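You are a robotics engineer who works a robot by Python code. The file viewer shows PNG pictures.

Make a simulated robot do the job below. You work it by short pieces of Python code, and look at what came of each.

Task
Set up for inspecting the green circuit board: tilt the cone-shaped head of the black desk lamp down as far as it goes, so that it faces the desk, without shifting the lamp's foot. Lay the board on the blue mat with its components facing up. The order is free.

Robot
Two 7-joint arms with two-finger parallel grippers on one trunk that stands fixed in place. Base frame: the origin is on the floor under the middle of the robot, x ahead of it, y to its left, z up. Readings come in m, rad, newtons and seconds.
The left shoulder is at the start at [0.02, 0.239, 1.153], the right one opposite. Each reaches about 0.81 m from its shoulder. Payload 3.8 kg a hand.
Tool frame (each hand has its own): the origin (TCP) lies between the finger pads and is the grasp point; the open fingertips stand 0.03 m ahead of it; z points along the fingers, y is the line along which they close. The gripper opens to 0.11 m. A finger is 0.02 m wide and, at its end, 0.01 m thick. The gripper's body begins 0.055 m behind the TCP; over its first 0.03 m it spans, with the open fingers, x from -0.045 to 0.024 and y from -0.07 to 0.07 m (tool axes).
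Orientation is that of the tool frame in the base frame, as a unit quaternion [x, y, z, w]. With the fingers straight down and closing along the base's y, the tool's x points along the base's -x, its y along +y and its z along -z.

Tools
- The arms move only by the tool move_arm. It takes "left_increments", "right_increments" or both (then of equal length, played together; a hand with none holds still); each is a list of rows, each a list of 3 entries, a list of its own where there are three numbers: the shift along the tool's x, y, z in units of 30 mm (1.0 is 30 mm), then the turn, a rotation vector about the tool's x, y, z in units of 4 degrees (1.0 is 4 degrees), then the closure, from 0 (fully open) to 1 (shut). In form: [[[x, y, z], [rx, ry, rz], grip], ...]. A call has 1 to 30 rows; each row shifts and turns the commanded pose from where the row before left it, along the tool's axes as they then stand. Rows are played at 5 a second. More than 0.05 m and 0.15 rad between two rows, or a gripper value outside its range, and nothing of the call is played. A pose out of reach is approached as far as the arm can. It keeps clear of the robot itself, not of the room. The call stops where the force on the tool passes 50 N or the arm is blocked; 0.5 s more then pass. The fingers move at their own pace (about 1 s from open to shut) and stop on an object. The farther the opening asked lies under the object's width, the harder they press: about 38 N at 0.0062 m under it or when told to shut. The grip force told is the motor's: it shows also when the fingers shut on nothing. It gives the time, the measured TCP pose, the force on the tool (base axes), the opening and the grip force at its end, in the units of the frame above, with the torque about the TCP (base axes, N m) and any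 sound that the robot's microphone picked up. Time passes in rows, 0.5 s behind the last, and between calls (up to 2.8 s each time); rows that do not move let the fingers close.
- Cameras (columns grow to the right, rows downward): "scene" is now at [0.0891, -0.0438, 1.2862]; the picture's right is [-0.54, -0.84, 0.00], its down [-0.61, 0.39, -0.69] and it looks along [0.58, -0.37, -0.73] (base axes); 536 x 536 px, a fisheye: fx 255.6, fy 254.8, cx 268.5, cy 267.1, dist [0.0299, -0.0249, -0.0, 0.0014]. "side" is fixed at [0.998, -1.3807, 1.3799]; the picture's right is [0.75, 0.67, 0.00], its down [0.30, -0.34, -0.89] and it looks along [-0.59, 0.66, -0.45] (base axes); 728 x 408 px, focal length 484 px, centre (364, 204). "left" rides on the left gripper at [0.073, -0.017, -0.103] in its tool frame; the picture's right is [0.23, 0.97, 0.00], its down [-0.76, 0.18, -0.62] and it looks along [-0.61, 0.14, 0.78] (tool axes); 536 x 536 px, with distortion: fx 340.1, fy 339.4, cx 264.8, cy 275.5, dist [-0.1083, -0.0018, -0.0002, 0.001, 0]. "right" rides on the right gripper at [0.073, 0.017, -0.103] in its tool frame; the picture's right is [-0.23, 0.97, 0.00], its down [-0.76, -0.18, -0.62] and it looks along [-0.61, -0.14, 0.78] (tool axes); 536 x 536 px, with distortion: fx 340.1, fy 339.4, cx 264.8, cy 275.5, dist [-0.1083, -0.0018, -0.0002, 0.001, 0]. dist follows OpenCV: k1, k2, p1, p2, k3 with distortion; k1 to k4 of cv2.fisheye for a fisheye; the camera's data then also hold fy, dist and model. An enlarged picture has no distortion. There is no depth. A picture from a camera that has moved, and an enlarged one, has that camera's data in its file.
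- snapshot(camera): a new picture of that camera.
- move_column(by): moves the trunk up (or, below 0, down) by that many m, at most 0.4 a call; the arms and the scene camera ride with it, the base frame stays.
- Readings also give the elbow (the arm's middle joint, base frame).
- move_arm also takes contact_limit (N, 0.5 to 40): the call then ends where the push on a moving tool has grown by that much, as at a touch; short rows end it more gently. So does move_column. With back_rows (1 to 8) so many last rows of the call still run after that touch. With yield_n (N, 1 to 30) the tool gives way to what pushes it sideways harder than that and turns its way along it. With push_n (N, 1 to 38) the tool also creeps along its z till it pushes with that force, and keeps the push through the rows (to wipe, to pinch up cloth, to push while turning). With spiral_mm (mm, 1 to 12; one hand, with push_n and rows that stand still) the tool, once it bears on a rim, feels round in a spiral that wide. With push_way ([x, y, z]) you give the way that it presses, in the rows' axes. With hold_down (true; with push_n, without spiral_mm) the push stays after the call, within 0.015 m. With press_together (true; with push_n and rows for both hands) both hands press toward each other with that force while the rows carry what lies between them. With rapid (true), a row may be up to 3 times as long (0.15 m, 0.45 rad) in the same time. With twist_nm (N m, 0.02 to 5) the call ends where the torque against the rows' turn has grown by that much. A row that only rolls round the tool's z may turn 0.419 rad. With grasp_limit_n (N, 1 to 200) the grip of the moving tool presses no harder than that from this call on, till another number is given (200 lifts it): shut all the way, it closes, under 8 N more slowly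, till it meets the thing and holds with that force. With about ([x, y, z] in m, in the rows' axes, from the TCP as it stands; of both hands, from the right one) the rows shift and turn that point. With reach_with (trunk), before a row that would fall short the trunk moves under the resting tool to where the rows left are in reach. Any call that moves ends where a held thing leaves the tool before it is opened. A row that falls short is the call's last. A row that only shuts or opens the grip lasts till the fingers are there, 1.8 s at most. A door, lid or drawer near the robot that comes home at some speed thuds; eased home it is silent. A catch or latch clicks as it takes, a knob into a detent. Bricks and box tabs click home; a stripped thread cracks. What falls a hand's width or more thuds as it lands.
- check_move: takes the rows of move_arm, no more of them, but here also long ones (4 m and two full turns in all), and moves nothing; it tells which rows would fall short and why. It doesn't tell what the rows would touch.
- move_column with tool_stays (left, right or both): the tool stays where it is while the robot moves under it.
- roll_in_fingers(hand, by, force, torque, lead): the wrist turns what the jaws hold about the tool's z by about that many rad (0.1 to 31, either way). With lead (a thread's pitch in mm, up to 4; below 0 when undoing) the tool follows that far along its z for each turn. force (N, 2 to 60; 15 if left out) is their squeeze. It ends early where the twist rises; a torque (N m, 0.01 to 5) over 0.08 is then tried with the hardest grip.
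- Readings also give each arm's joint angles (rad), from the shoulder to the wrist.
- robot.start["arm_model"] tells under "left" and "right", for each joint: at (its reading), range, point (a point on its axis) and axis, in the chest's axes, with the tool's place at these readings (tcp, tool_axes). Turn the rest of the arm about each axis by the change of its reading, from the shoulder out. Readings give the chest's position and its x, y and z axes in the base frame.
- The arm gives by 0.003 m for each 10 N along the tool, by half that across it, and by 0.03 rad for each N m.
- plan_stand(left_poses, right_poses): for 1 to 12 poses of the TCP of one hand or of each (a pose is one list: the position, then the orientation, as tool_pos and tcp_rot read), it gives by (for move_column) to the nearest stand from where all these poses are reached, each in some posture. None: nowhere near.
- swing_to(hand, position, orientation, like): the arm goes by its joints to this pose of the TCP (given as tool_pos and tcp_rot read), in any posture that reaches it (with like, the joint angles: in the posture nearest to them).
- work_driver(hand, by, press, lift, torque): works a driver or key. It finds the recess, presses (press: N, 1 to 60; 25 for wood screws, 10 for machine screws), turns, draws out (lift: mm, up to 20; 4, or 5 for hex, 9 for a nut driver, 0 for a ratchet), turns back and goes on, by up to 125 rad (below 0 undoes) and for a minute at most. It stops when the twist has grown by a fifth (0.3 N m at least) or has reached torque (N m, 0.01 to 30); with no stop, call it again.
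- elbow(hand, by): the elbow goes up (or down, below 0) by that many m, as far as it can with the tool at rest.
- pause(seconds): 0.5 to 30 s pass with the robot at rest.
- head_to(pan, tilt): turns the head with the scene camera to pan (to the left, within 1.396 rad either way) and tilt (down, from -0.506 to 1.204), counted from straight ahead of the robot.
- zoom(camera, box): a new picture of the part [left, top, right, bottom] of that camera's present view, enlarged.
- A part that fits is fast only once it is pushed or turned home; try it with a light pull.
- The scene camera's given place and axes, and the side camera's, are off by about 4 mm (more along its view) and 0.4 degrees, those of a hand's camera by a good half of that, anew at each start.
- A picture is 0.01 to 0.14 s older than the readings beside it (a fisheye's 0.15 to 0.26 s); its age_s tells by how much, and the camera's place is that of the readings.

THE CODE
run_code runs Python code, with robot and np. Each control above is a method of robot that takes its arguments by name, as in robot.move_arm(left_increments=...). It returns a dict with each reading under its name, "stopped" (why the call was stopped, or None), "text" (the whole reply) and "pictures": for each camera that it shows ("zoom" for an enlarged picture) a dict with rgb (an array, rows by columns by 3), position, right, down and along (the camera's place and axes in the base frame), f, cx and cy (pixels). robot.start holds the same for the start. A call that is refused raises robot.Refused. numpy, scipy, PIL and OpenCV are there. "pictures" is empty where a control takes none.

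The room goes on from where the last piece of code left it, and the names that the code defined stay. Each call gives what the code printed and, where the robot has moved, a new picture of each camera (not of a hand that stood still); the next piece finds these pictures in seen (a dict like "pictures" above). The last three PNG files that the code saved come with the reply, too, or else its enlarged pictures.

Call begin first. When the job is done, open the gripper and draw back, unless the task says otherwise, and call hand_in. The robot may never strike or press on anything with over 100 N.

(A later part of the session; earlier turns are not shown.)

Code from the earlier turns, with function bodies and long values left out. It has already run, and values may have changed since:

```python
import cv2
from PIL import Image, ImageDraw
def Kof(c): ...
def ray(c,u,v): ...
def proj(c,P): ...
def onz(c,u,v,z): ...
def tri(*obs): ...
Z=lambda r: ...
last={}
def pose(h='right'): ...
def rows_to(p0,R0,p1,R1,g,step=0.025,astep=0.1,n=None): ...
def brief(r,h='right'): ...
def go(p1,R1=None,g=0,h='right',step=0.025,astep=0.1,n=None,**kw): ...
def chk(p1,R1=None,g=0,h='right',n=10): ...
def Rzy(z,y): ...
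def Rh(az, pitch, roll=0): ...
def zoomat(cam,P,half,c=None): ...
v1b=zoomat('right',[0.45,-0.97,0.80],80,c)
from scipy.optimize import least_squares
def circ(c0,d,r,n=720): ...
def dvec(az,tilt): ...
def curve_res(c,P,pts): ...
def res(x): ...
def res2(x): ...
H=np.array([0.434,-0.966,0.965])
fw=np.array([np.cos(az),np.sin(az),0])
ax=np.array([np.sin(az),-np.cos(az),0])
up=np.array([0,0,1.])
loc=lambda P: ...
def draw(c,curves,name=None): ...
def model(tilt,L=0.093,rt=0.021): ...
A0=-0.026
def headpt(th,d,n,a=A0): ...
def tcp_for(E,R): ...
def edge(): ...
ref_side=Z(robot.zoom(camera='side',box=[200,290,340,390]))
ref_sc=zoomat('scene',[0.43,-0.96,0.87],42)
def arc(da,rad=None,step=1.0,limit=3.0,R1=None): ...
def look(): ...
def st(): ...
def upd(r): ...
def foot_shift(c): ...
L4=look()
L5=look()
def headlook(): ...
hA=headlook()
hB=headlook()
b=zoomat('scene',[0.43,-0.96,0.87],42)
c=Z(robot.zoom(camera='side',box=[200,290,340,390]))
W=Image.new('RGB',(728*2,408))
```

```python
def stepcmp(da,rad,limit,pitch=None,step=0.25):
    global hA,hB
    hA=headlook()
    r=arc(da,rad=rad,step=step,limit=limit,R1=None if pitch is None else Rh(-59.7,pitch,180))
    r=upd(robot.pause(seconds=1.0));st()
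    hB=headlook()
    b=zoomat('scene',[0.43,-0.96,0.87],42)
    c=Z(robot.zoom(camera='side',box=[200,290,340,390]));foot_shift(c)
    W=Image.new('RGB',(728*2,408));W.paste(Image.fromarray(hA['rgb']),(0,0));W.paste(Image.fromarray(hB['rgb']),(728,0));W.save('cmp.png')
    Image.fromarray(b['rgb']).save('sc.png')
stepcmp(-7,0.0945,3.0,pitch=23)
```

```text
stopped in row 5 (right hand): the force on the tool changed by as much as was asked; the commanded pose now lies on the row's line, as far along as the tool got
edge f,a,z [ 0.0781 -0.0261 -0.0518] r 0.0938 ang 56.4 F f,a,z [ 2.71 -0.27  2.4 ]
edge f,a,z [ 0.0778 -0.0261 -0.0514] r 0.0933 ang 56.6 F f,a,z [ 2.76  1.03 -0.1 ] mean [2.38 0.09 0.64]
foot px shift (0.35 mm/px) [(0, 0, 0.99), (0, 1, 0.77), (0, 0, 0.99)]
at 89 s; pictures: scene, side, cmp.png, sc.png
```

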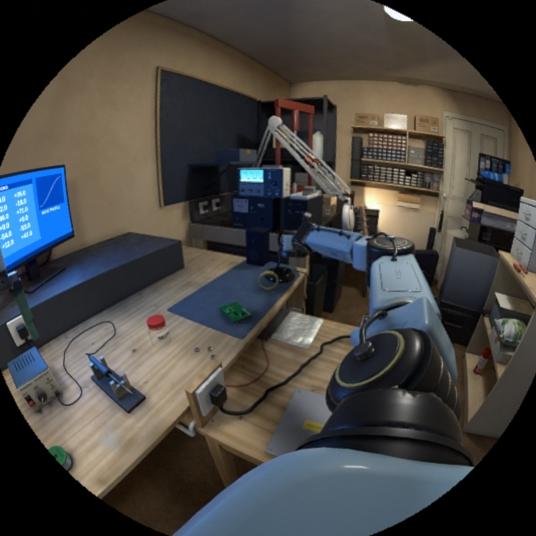

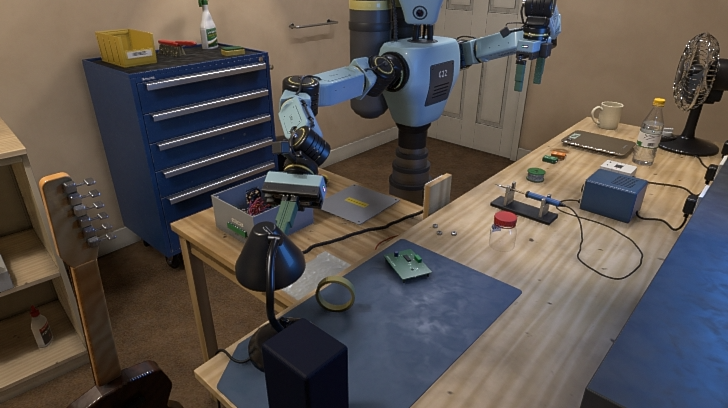

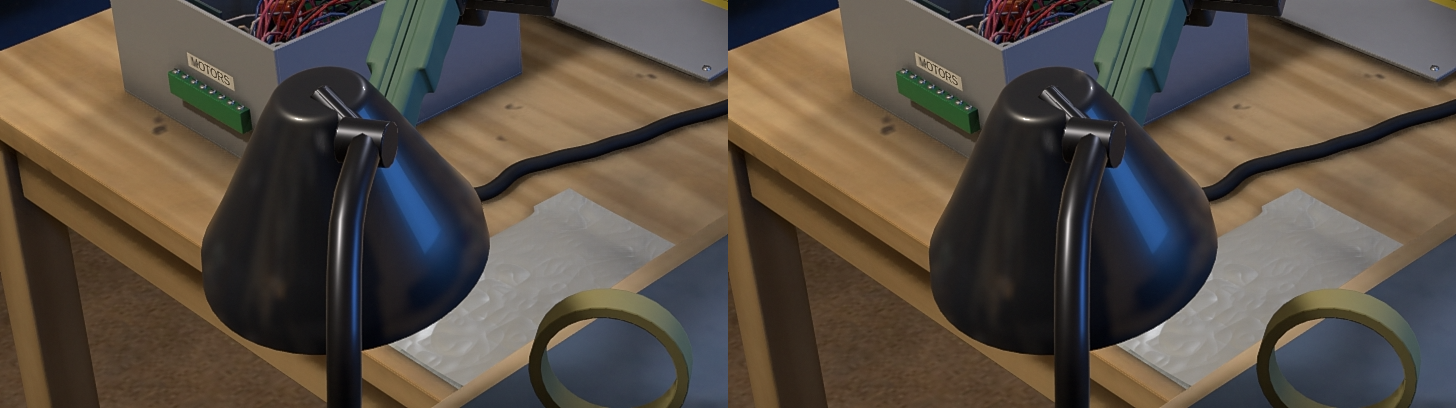

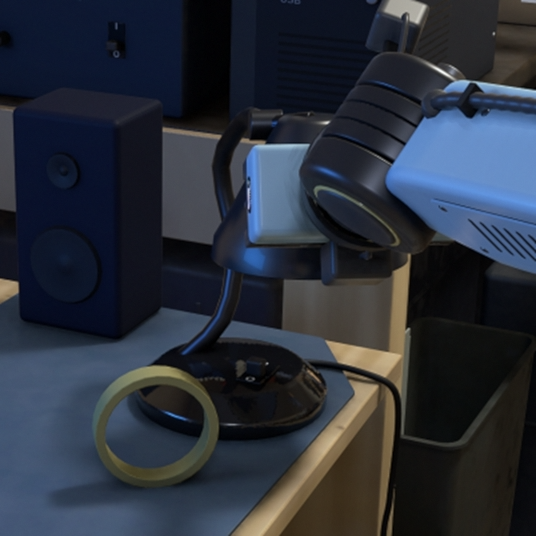

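```python
stepcmp(-5,0.0955,4.5,step=0.2)
```

```text
stopped in row 3 (right hand): the force on the tool changed by as much as was asked; the commanded pose now lies on the row's line, as far along as the tool got
edge f,a,z [ 0.0777 -0.0262 -0.0514] r 0.0932 ang 56.5 F f,a,z [ 2.87 -1.34  0.9 ]
edge f,a,z [ 0.0775 -0.025  -0.0529] r 0.0938 ang 55.6 F f,a,z [2.48 0.52 1.4 ] mean [2.53 0.09 1.41]
foot px shift (0.35 mm/px) [(-1, 1, 0.99), (-1, 1, 0.77), (0, 0, 0.99)]
at 92 s; pictures: scene, side, cmp.png, sc.png
```

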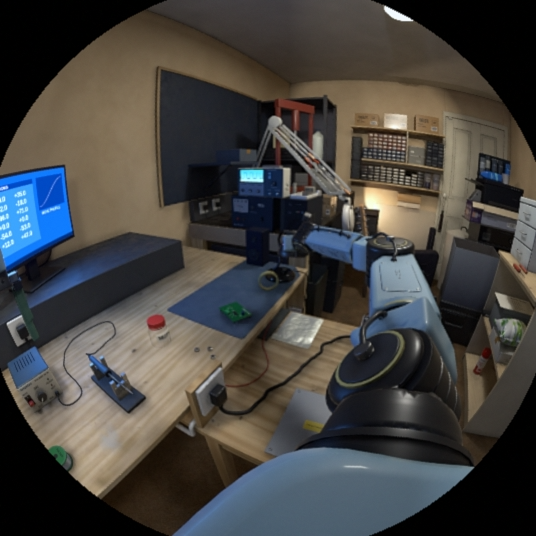

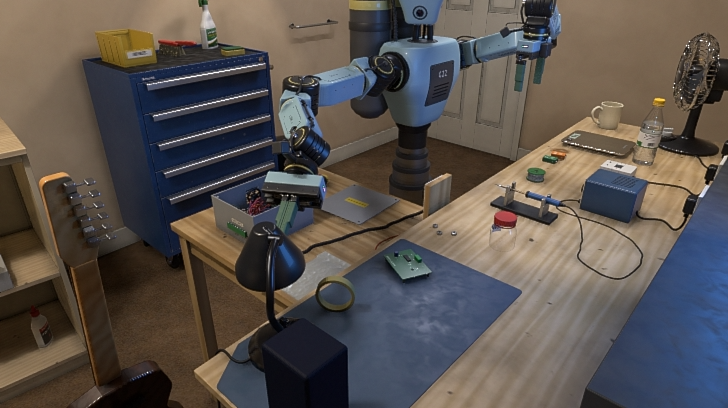

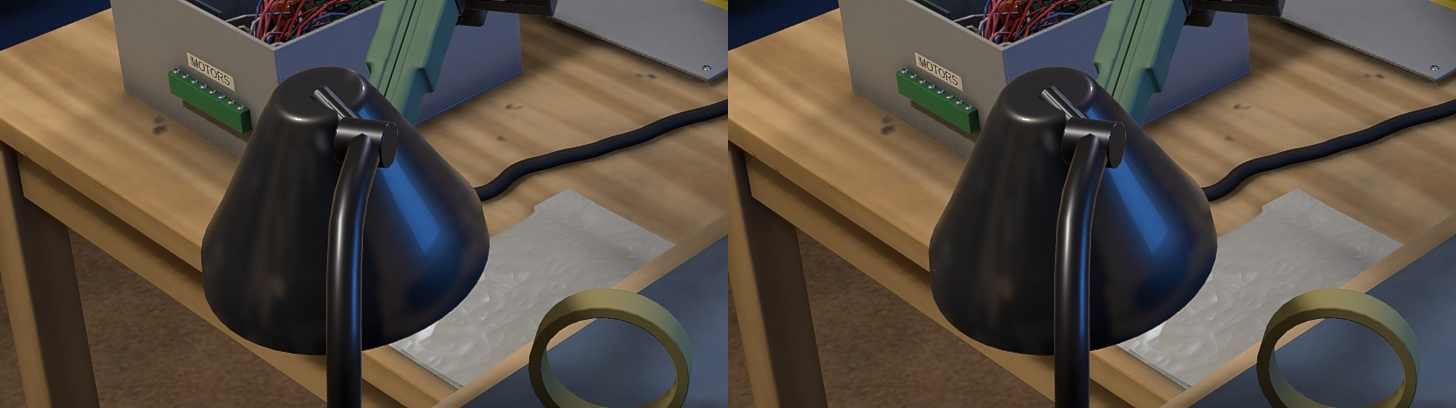

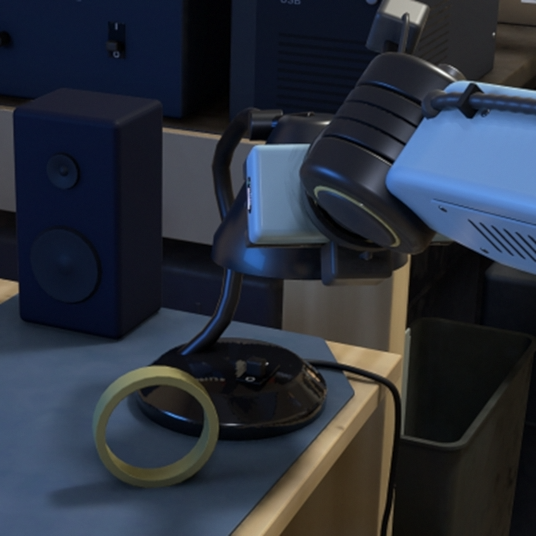

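```python
p,R=pose()
r=go(p+0.02*fw+[0,0,0.014],R,g=1,step=0.004)
r=go(p+0.05*fw+[0,0,0.11],Rh(-62,42,180),g=1,step=0.015)
r=go([0.3514,-0.8297,1.0522],Rh(-62,42,180),g=0,step=0.015)
r=upd(robot.pause(seconds=0.6));brief(r)
c=robot.snapshot(camera='right')['pictures']['right']
v5=zoomat('right',[0.41,-0.96,0.92],110,c)
hC=headlook()
sc5=zoomat('scene',[0.43,-0.96,0.87],42)
fs=Z(robot.zoom(camera='side',box=[200,290,340,390]));foot_shift(fs)
def sub(c0,c1,box):
    g0=cv2.cvtColor(c0['rgb'],cv2.COLOR_RGB2GRAY).astype(np.float32);g1=cv2.cvtColor(c1['rgb'],cv2.COLOR_RGB2GRAY).astype(np.float32)
    x0,y0,x1,y1=box;m=cv2.matchTemplate(g1[y0-10:y1+10,x0-10:x1+10],g0[y0:y1,x0:x1],cv2.TM_CCOEFF_NORMED);_,v,_,(i,j)=cv2.minMaxLoc(m)
    q=lambda a,b,c:0.5*(a-c)/(a-2*b+c)
    try: return round(i-10+q(*m[j,i-1:i+2]),2),round(j-10+q(*m[j-1:j+2,i]),2),round(v,2)
    except Exception: return i-10,j-10,v
for b in [(262,170,325,300),(395,100,460,140),(335,20,395,130),(140,230,280,310)]:print(sub(ref_side,fs,b))
for t in (4,):
    ims=[draw(c_,model(np.radians(t),L=0.088,rt=0.019)) for c_ in (v5,sc5,hC)]
    W=Image.new('RGB',(536*2+728,536))
    for i,im in enumerate(ims):W.paste(im,(536*i,0))
    W.save('fit2.png')
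```

```text
t 93.3 stop None pos [0.3516, -0.8757, 0.9486] rot [0.742, -0.425, 0.451, 0.258] F [1.0, 0.3, 0.0] M [0.0, -0.02, 0.01] w 0.0002 gf 0.0 elb [0.0232, -0.5625, 1.0715] chest [0.0002, 0.0003, 1.0528]
   ["right joints allow a turn about the tool's z of: [5.061, -4.538]"]
t 95.3 stop None pos [0.3368, -0.849, 1.045] rot [0.784, -0.47, 0.348, 0.208] F [-0.3, -0.3, 0.1] M [0.0, 0.01, 0.01] w 0.0002 gf 0.1 elb [0.0427, -0.5607, 1.067] chest [-0.0005, 0.0001, 1.0523]
   ["right joints allow a turn about the tool's z of: [5.585, -0.349]"]
t 96.3 stop None pos [0.3542, -0.8281, 1.0523] rot [0.783, -0.469, 0.351, 0.21] F [0.6, 0.5, 0.9] M [-0.03, -0.01, -0.02] w 0.1093 gf 1.3 elb [0.0529, -0.5608, 1.0607] chest [-0.0007, 0.0003, 1.0524]
   ["right joints allow a turn about the tool's z of: [5.411, -0.349]"]
t 96.9 stop None pos [0.3544, -0.8283, 1.0522] rot [0.783, -0.469, 0.351, 0.21] F [-0.1, -0.7, -0.8] M [-0.01, -0.03, 0.0] w 0.1098 gf 0.1 elb [0.0529, -0.5608, 1.0607] chest [-0.0005, 0.0002, 1.0523]
foot px shift (0.35 mm/px) [(-1, 1, 0.99), (-1, 1, 0.84), (0, 0, 0.99)]
(np.float32(-0.84), np.float32(1.08), 0.99)
(np.float32(-0.67), np.float32(0.9), 0.84)
(np.float32(-0.32), np.float32(0.41), 0.99)
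(np.float32(-0.11), np.float32(0.3), 0.99)
at 97 s; pictures: scene, right, side, fit2.png
```

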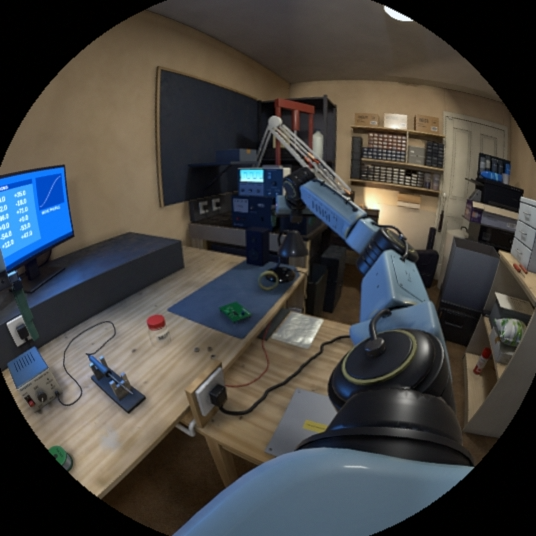

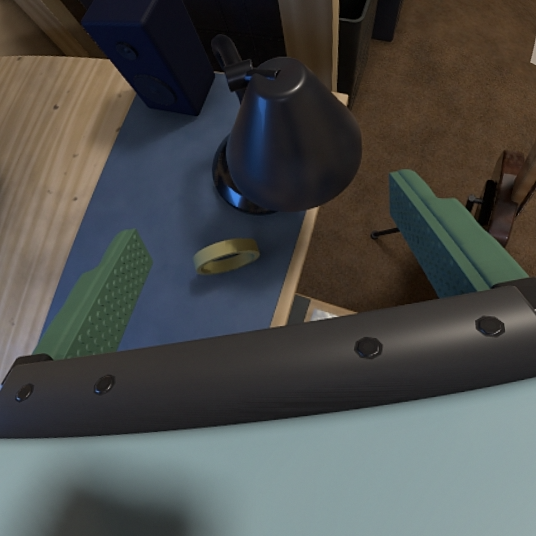

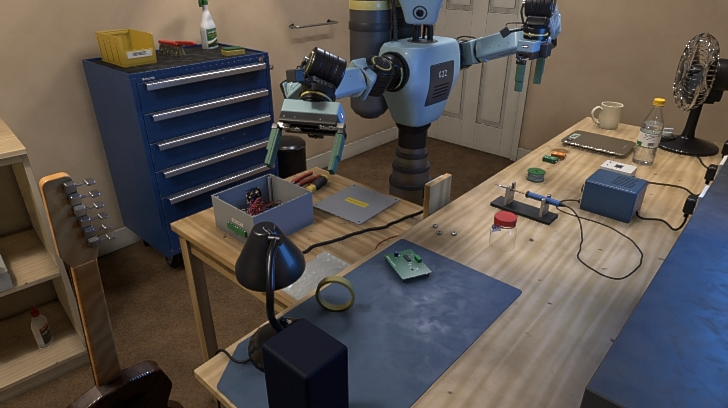

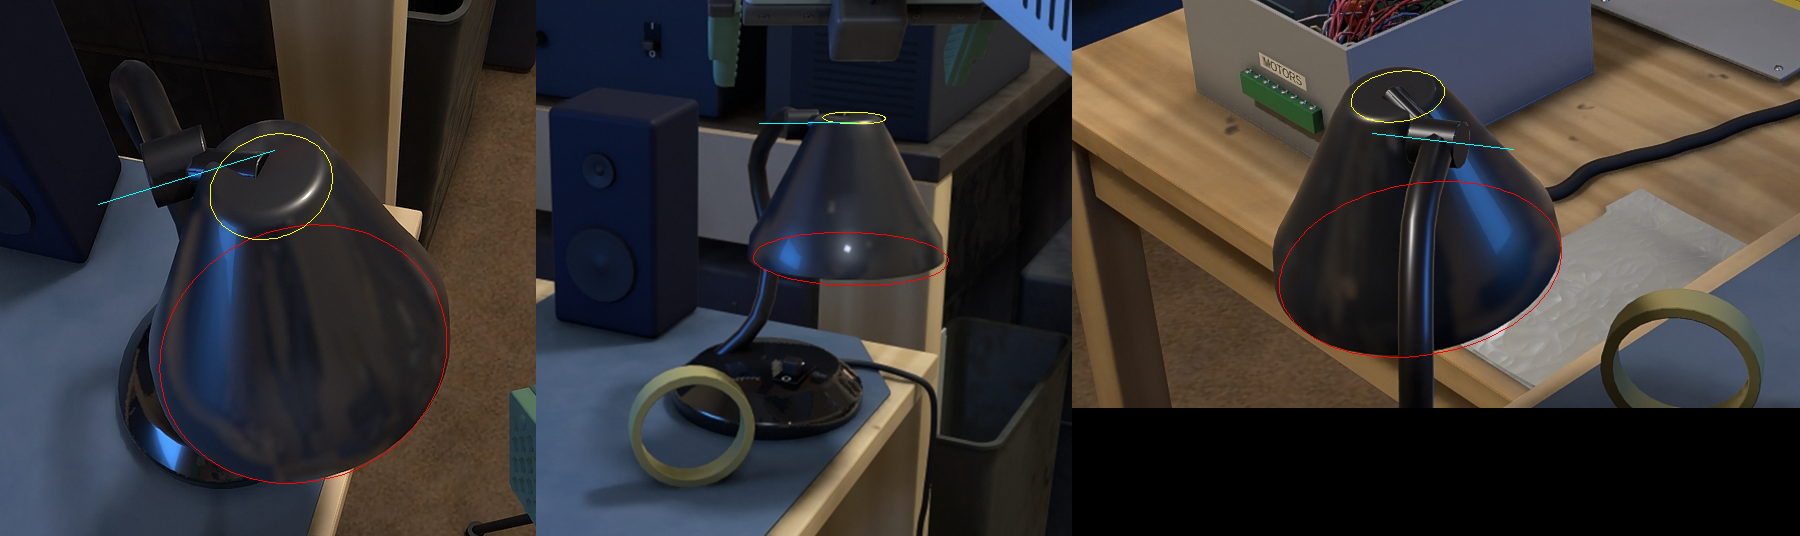

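```python
baseobs=[(v5,[(116,400),(124,435),(140,457),(170,477),(200,486),(128,350),(150,318)],1),(v1b,[(108,205),(120,165),(250,92),(420,100),(455,140),(466,185)],1),(sc5,[(327,400),(300,426),(250,439),(215,437)],0.3)]
def res3(x):
    P=circ(np.array([x[0],x[1],0.766]),np.array([0,0,1.]),x[2],180)
    return np.concatenate([w*np.array(curve_res(c,P,pts)) for c,pts,w in baseobs])
s3=least_squares(res3,[0.455,-0.975,0.065],x_scale=[.01]*3);print(s3.x,np.round(s3.fun,1))
bc=np.array([*s3.x[:2],0.766]);print('base local',loc(bc))
print('top centre',loc(tri((v5,268,178),(hC,322,96))[0]),'top front',loc(onz(v5,283,228,0.972)))
for pitch in (28,35,40):
    Rq=Rh(-59.7,pitch,180);E=H+0.032*fw-0.026*ax+[0,0,0.004];print(pitch,tcp_for(E,Rq));chk(tcp_for(E,Rq),Rq,g=1)
```

```text
[ 0.4615 -0.9859  0.0694] [2.7 2.4 0.5 2.6 4.5 1.5 1.1 0.5 2.7 4.2 2.5 3.9 3.3 2.6 1.2 0.1 0.2]
base local [-0.031   0.0137 -0.199 ]
top centre [ 0.0162 -0.026   0.0089] top front [ 0.033  -0.0267  0.007 ]
28 [ 0.3844 -0.9327  0.9919]
every row is in reach
35 [ 0.3859 -0.9352  0.9944]
right hand would fall short: row 9, 10 (row 9: joint 7 at its end (1 is at the shoulder); short by 0.005 m and 0.0 rad; no clear posture reaches the last pose from here; with reach_with the robot looks for a place from which the rows are in reach)
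40 [ 0.3871 -0.9372  0.9959]
right hand would fall short: row 8, 9, 10 (row 8: joint 7 at its end (1 is at the shoulder); short by 0.009 m and 0.0 rad; no clear posture reaches the last pose from here; with reach_with the robot looks for a place from which the rows are in reach)
at 97 s; pictures: scene, side
```

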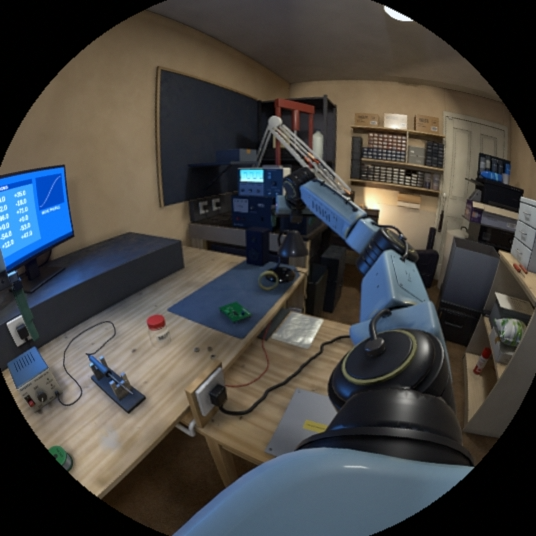

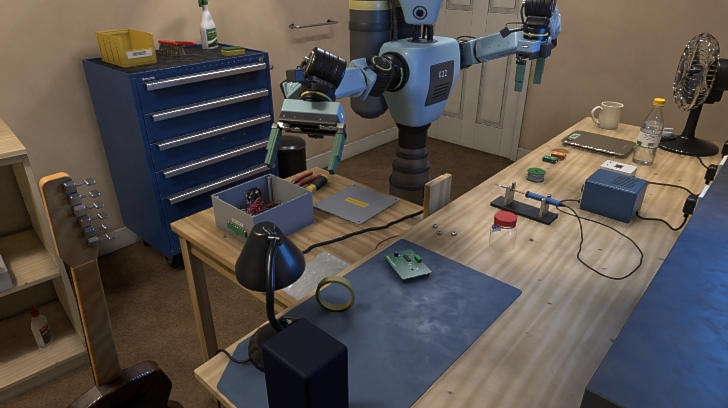

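```python
Rp=Rh(-59.7,27,180)
def Eat(ang,rad): 
    a=np.radians(ang);return H+ax*A0+fw*rad*np.sin(a)-up*rad*np.cos(a)
r=go(tcp_for(Eat(85,0.11),Rp),Rp,g=1,step=0.012)
r=upd(robot.move_arm(right_increments=[[[0,0,0],[0,0,0],1.0]]*3));brief(r)
r=go(tcp_for(Eat(64,0.092),Rp),Rp,g=1,step=0.005,contact_limit=3);st()
hD=headlook()
r=arc(-6.0,rad=0.092,step=0.3,limit=2.0)
r=upd(robot.pause(seconds=1.0));st()
def torque():
    e=loc(edge());F=np.array(last['right_mean force']);return e[0]*F[2]-e[2]*(F@fw)
def state():
    h=headlook();f=Z(robot.zoom(camera='side',box=[200,290,340,390]))
    print('  torque %.2f'%torque(),'rim',sub(hC,h,(215,290,320,365)),'hinge',sub(hC,h,(330,115,400,200)),'foot',sub(ref_side,f,(262,170,325,300)))
    return h
hE=state()
Image.fromarray(hE['rgb']).save('h.png')
```

```text
t 98.7 stop None pos [0.3436, -0.8672, 0.9797] rot [0.738, -0.427, 0.452, 0.262] F [0.1, 0.6, -0.2] M [0.06, 0.01, -0.04] w 0.0001 gf 29.4 elb [0.0072, -0.5601, 1.086] chest [-0.0004, 0.0002, 1.0523]
   ["right joints allow a turn about the tool's z of: [5.236, -4.538]"]
t 99.4 stop None pos [0.3437, -0.8671, 0.9796] rot [0.739, -0.427, 0.451, 0.262] F [0.0, 1.0, 0.1] M [-0.01, 0.01, 0.01] w 0.0001 gf 29.3 elb [0.0072, -0.5601, 1.086] chest [-0.0005, 0.0002, 1.0523]
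   ["right joints allow a turn about the tool's z of: [5.236, -4.538]"]
t 101.7 stop None pos [0.3576, -0.8885, 0.9475] rot [0.74, -0.425, 0.452, 0.26] F [-0.5, -0.2, 0.5] M [0.02, 0.02, -0.02] w 0.0001 gf 29.7 elb [0.0341, -0.5628, 1.0629] chest [-0.0005, 0.0002, 1.0524]
   ["right joints allow a turn about the tool's z of: [5.061, -0.873]"]
edge f,a,z [ 0.0833 -0.0269 -0.0401] r 0.0925 ang 64.3 F f,a,z [ 0.08 -0.53  0.5 ]
None
edge f,a,z [ 0.0772 -0.0275 -0.048 ] r 0.0909 ang 58.1 F f,a,z [-0.09 -0.63 -0.4 ]
edge f,a,z [ 0.0773 -0.0274 -0.048 ] r 0.0910 ang 58.2 F f,a,z [ 0.77 -0.13  0.  ] mean [ 0.27 -0.09 -0.12]
  torque 0.00 rim (np.float32(0.0), np.float32(0.01), 1.0) hinge (np.float32(0.05), np.float32(0.06), 0.96) foot (np.float32(-0.86), np.float32(1.06), 0.99)
at 107 s; pictures: scene, right, side, h.png
```

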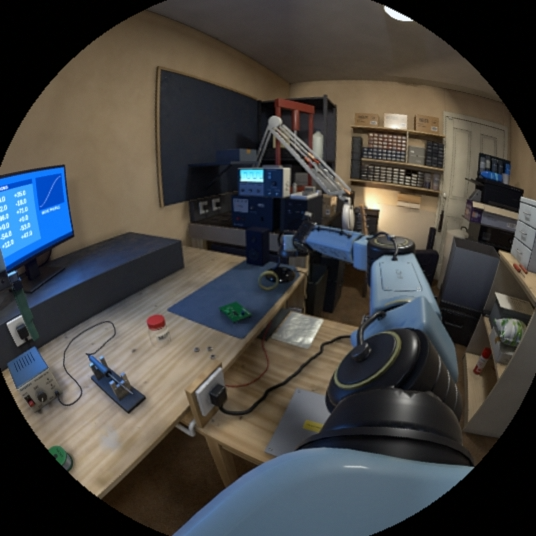

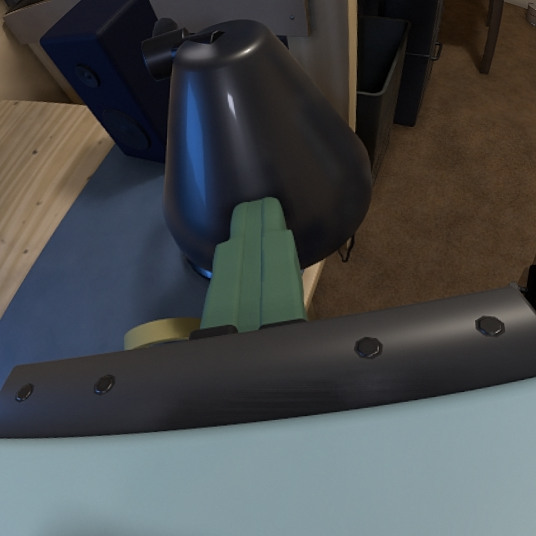

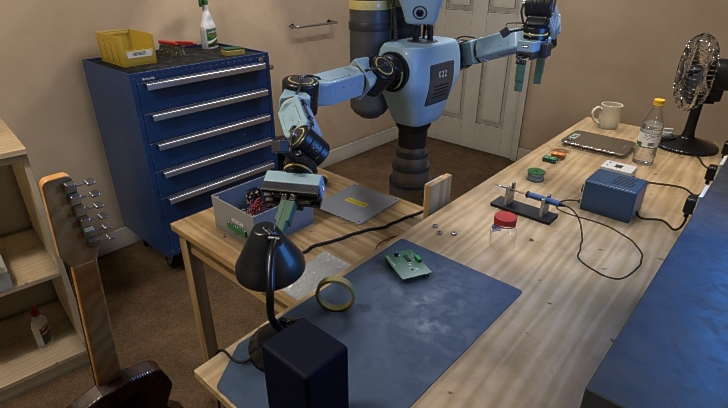

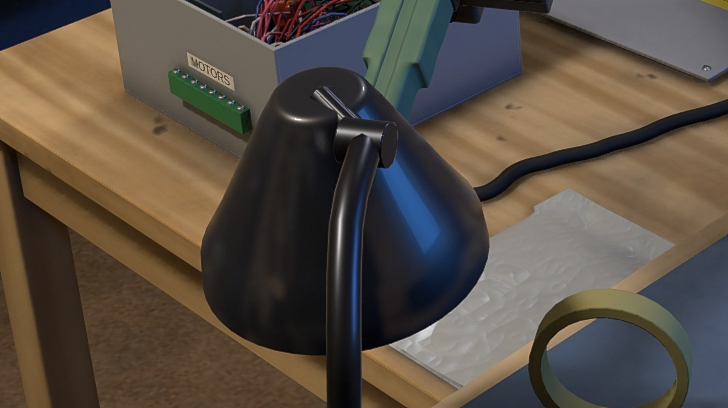

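```python
dirv=-fw*np.cos(np.radians(68))-up*np.sin(np.radians(68))
for i in range(16):
    p,R=pose()
    d=R.inv().apply(dirv*0.0004)/0.03
    r=upd(robot.move_arm(right_increments=[[list(map(float,d/2)),[0,0,0],1.0]]*2+[[[0,0,0],[0,0,0],1.0]]*1))
    r=upd(robot.pause(seconds=0.8));st()
    h=headlook();f=Z(robot.zoom(camera='side',box=[200,290,340,390]))
    rim=sub(hC,h,(215,290,320,365));hg=sub(hC,h,(330,115,400,200));ft=sub(ref_side,f,(262,170,325,300))
    print('  T %.2f'%torque(),'rim',np.round(rim,2),'hinge',np.round(hg,2),'foot',np.round(ft,2))
    if torque()>0.42 or np.hypot(ft[0]+0.85,ft[1]-1.07)>0.8 or np.hypot(*hg[:2])>2.5 or np.hypot(*rim[:2])>4: break
Image.fromarray(h['rgb']).save('h.png')
```

```text
edge f,a,z [ 0.0775 -0.0286 -0.0493] r 0.0918 ang 57.5 F f,a,z [-1.13  0.15 -0.2 ] mean [-0.15  0.03 -0.15]
  T -0.02 rim [0.   0.01 1.  ] hinge [0.05 0.06 0.96] foot [-0.86  1.06  0.99]
edge f,a,z [ 0.0775 -0.0286 -0.0493] r 0.0918 ang 57.5 F f,a,z [-0.04 -0.72 -0.1 ] mean [ 0.3  -0.02  0.24]
  T 0.03 rim [0.   0.01 1.  ] hinge [0.05 0.06 0.96] foot [-0.86  1.06  0.99]
edge f,a,z [ 0.0782 -0.0264 -0.051 ] r 0.0934 ang 56.9 F f,a,z [ 0.84 -0.44 -0.3 ] mean [0.1  0.11 0.23]
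  T 0.02 rim [0. 0. 1.] hinge [0.04 0.06 0.96] foot [-0.88  1.05  0.99]
edge f,a,z [ 0.0782 -0.0264 -0.051 ] r 0.0934 ang 56.9 F f,a,z [-0.22 -0.01 -0.4 ] mean [ 0.17  0.36 -0.13]
  T -0.00 rim [0.01 0.   1.  ] hinge [0.03 0.05 0.96] foot [-0.89  1.04  0.99]
edge f,a,z [ 0.0779 -0.0265 -0.0505] r 0.0928 ang 57.0 F f,a,z [ 2.15 -0.71  1.3 ] mean [ 2.21 -0.29  0.12]
  T 0.12 rim [-0.1   0.06  1.  ] hinge [-0.01  0.09  0.96] foot [-0.89  1.05  0.99]
edge f,a,z [ 0.0784 -0.026  -0.0512] r 0.0936 ang 56.9 F f,a,z [-0.03  0.45  0.8 ] mean [0.78 0.26 1.21]
  T 0.13 rim [-0.17  0.09  1.  ] hinge [-0.04  0.08  0.96] foot [-0.9   1.06  0.99]
edge f,a,z [ 0.0783 -0.026  -0.0512] r 0.0935 ang 56.8 F f,a,z [2.5  0.07 2.  ] mean [2.34 0.07 1.52]
  T 0.24 rim [-0.37  0.18  1.  ] hinge [-0.12  0.14  0.95] foot [-0.92  1.06  0.99]
edge f,a,z [ 0.078  -0.0261 -0.0512] r 0.0934 ang 56.7 F f,a,z [4.03 0.04 1.4 ] mean [4.44 0.01 1.54]
  T 0.35 rim [-1.03  0.14  0.99] hinge [-0.42  0.36  0.93] foot [-0.88  1.13  0.99]
edge f,a,z [ 0.0779 -0.0261 -0.0512] r 0.0933 ang 56.7 F f,a,z [1.91 0.89 3.  ] mean [2.59 0.07 3.51]
  T 0.41 rim [-1.22  0.24  0.99] hinge [-0.48  0.4   0.93] foot [-0.84  1.14  0.99]
edge f,a,z [ 0.0778 -0.0262 -0.0512] r 0.0932 ang 56.7 F f,a,z [ 4.89 -0.04  3.9 ] mean [4.62 0.53 2.98]
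  T 0.47 rim [-0.03  0.94  0.99] hinge [-0.72  0.7   0.94] foot [-0.85  1.16  0.99]
at 122 s; pictures: scene, side, h.png
```

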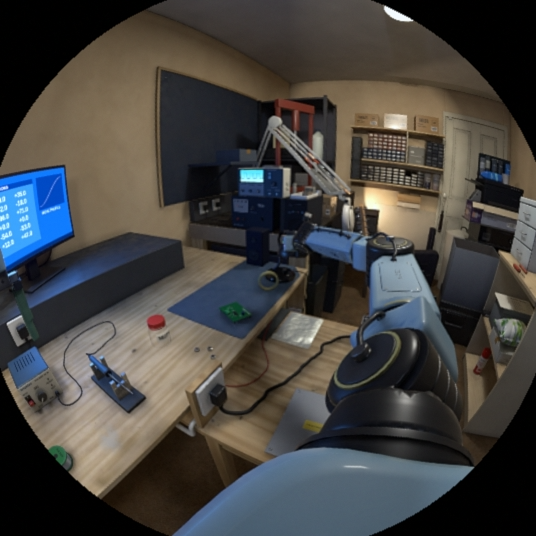

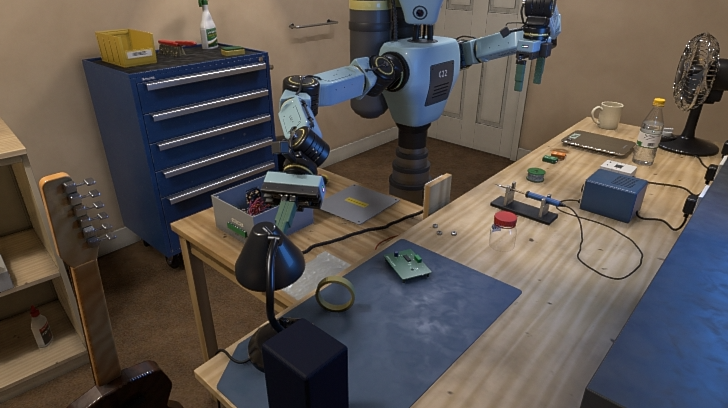

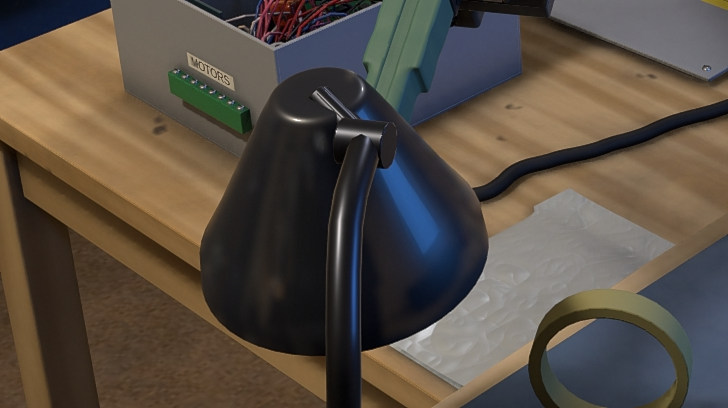

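```python
p,R=pose()
r=go(p+0.02*fw+[0,0,0.014],R,g=1,step=0.004)
r=go(p+0.09*fw+[0,0,0.10],R,g=1,step=0.015)
r=go([0.33,-0.70,1.08],Rh(-55,40,180),g=0,step=0.02)
r=upd(robot.pause(seconds=3));brief(r)
h=headlook();f=Z(robot.zoom(camera='side',box=[200,290,340,390]))
print('rim',sub(hC,h,(215,290,320,365)),'hinge',sub(hC,h,(330,115,400,200)),'foot',sub(ref_side,f,(262,170,325,300)),'tape',sub(ref_side,f,(560,20,700,95)))
a=zoomat('scene',[0.43,-0.96,0.87],42)
b=Z(robot.zoom(camera='side',box=[200,190,560,392]))
Image.fromarray(a['rgb']).save('a.png');Image.fromarray(b['rgb']).save('b.png')
W=Image.new('RGB',(536*2,536));W.paste(Image.fromarray(ref_sc['rgb']),(0,0));W.paste(Image.fromarray(a['rgb']),(536,0));W.save('a.png')
```

```text
t 123.9 stop None pos [0.3511, -0.8784, 0.9501] rot [0.74, -0.424, 0.452, 0.261] F [-0.3, -0.7, -1.1] M [-0.05, -0.01, 0.0] w 0.0001 gf 29.6 elb [0.0204, -0.5626, 1.0774] chest [0.0002, 0.0002, 1.0509]
   ["right joints allow a turn about the tool's z of: [5.061, -4.538]"]
t 126.0 stop None pos [0.3161, -0.816, 1.0333] rot [0.74, -0.423, 0.454, 0.258] F [0.0, 0.5, 0.9] M [0.01, 0.0, -0.02] w 0.0001 gf 29.7 elb [-0.0412, -0.5435, 1.1317] chest [-0.0001, -0.0007, 1.0504]
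   ["right joints allow a turn about the tool's z of: [5.411, -3.491]"]
t 128.0 stop None pos [0.3271, -0.6991, 1.0819] rot [0.804, -0.416, 0.378, 0.194] F [-0.4, -0.1, 0.1] M [0.02, 0.0, 0.02] w 0.1099 gf 0.0 elb [-0.0486, -0.5366, 1.158] chest [-0.0011, 0.0001, 1.0512]
   ["right joints allow a turn about the tool's z of: [5.236, -0.873]"]
t 131.0 stop None pos [0.3271, -0.6993, 1.0819] rot [0.804, -0.415, 0.378, 0.194] F [0.4, 0.1, 0.2] M [-0.03, 0.02, -0.03] w 0.1099 gf 0.0 elb [-0.0486, -0.5366, 1.158] chest [-0.0011, 0.0001, 1.0512]
rim (np.float32(0.02), np.float32(0.92), 0.99) hinge (np.float32(-0.68), np.float32(0.65), 0.95) foot (np.float32(-0.83), np.float32(1.18), 0.99) tape (np.float32(-0.04), np.float32(0.78), 0.94)
at 131 s; pictures: scene, right, side, b.png, a.png
```

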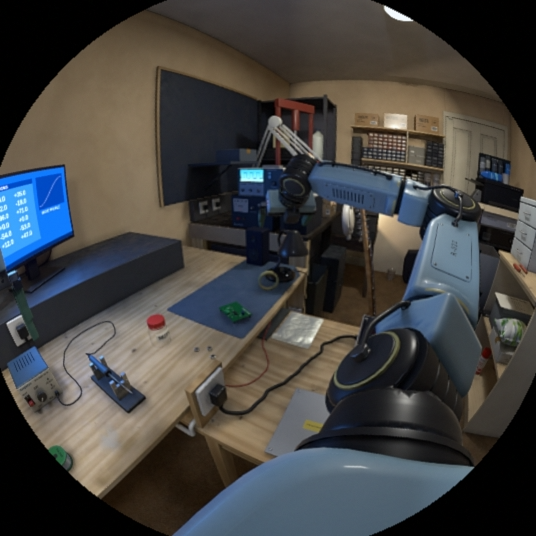

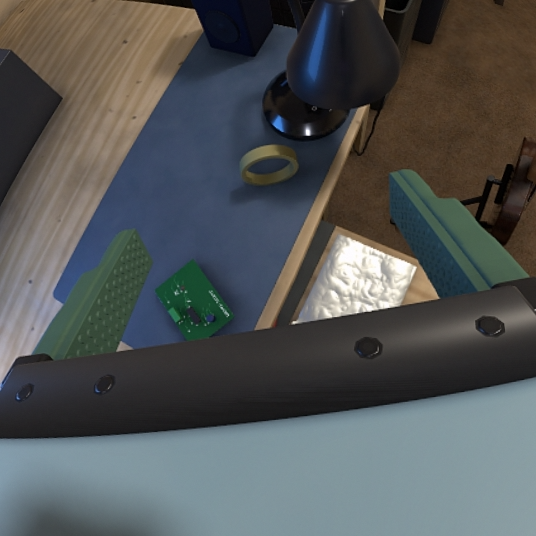

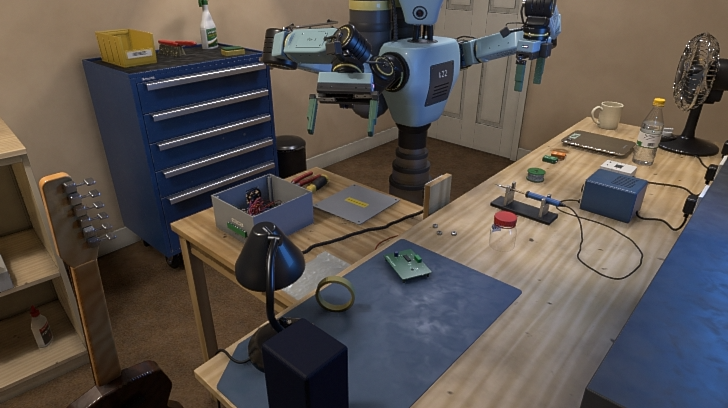

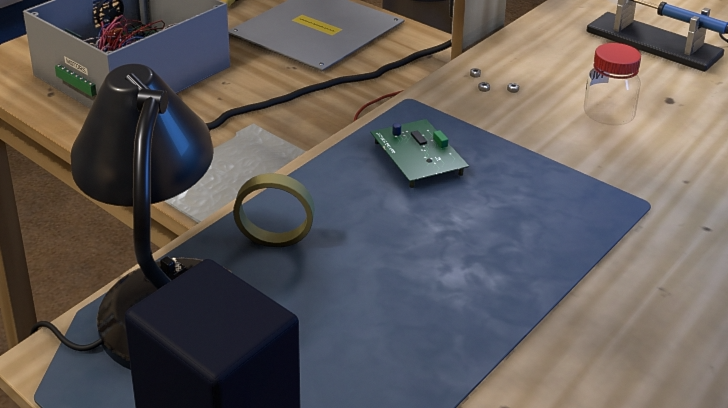

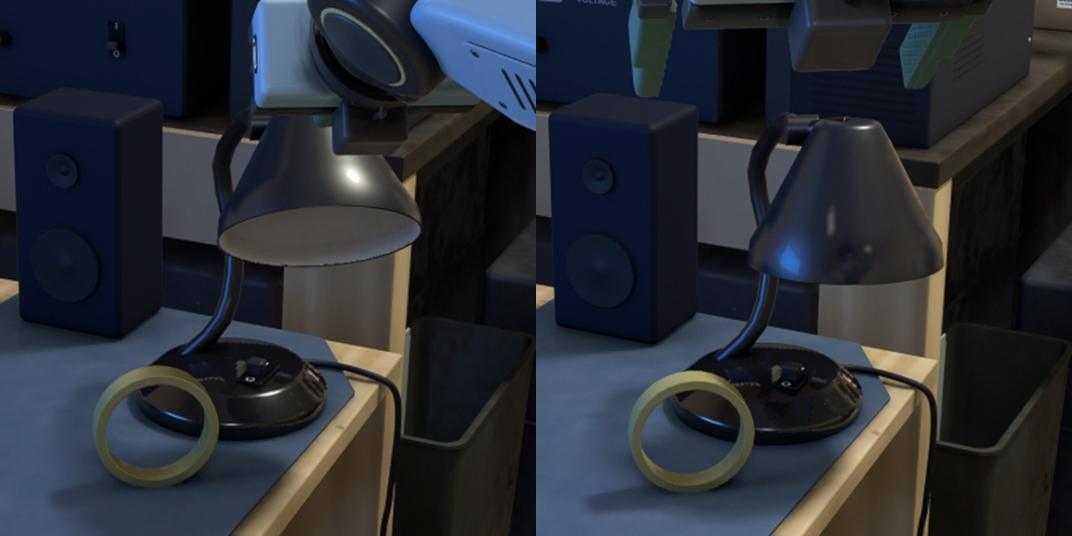

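Request:
hand_in()

```text
Handed in.
```

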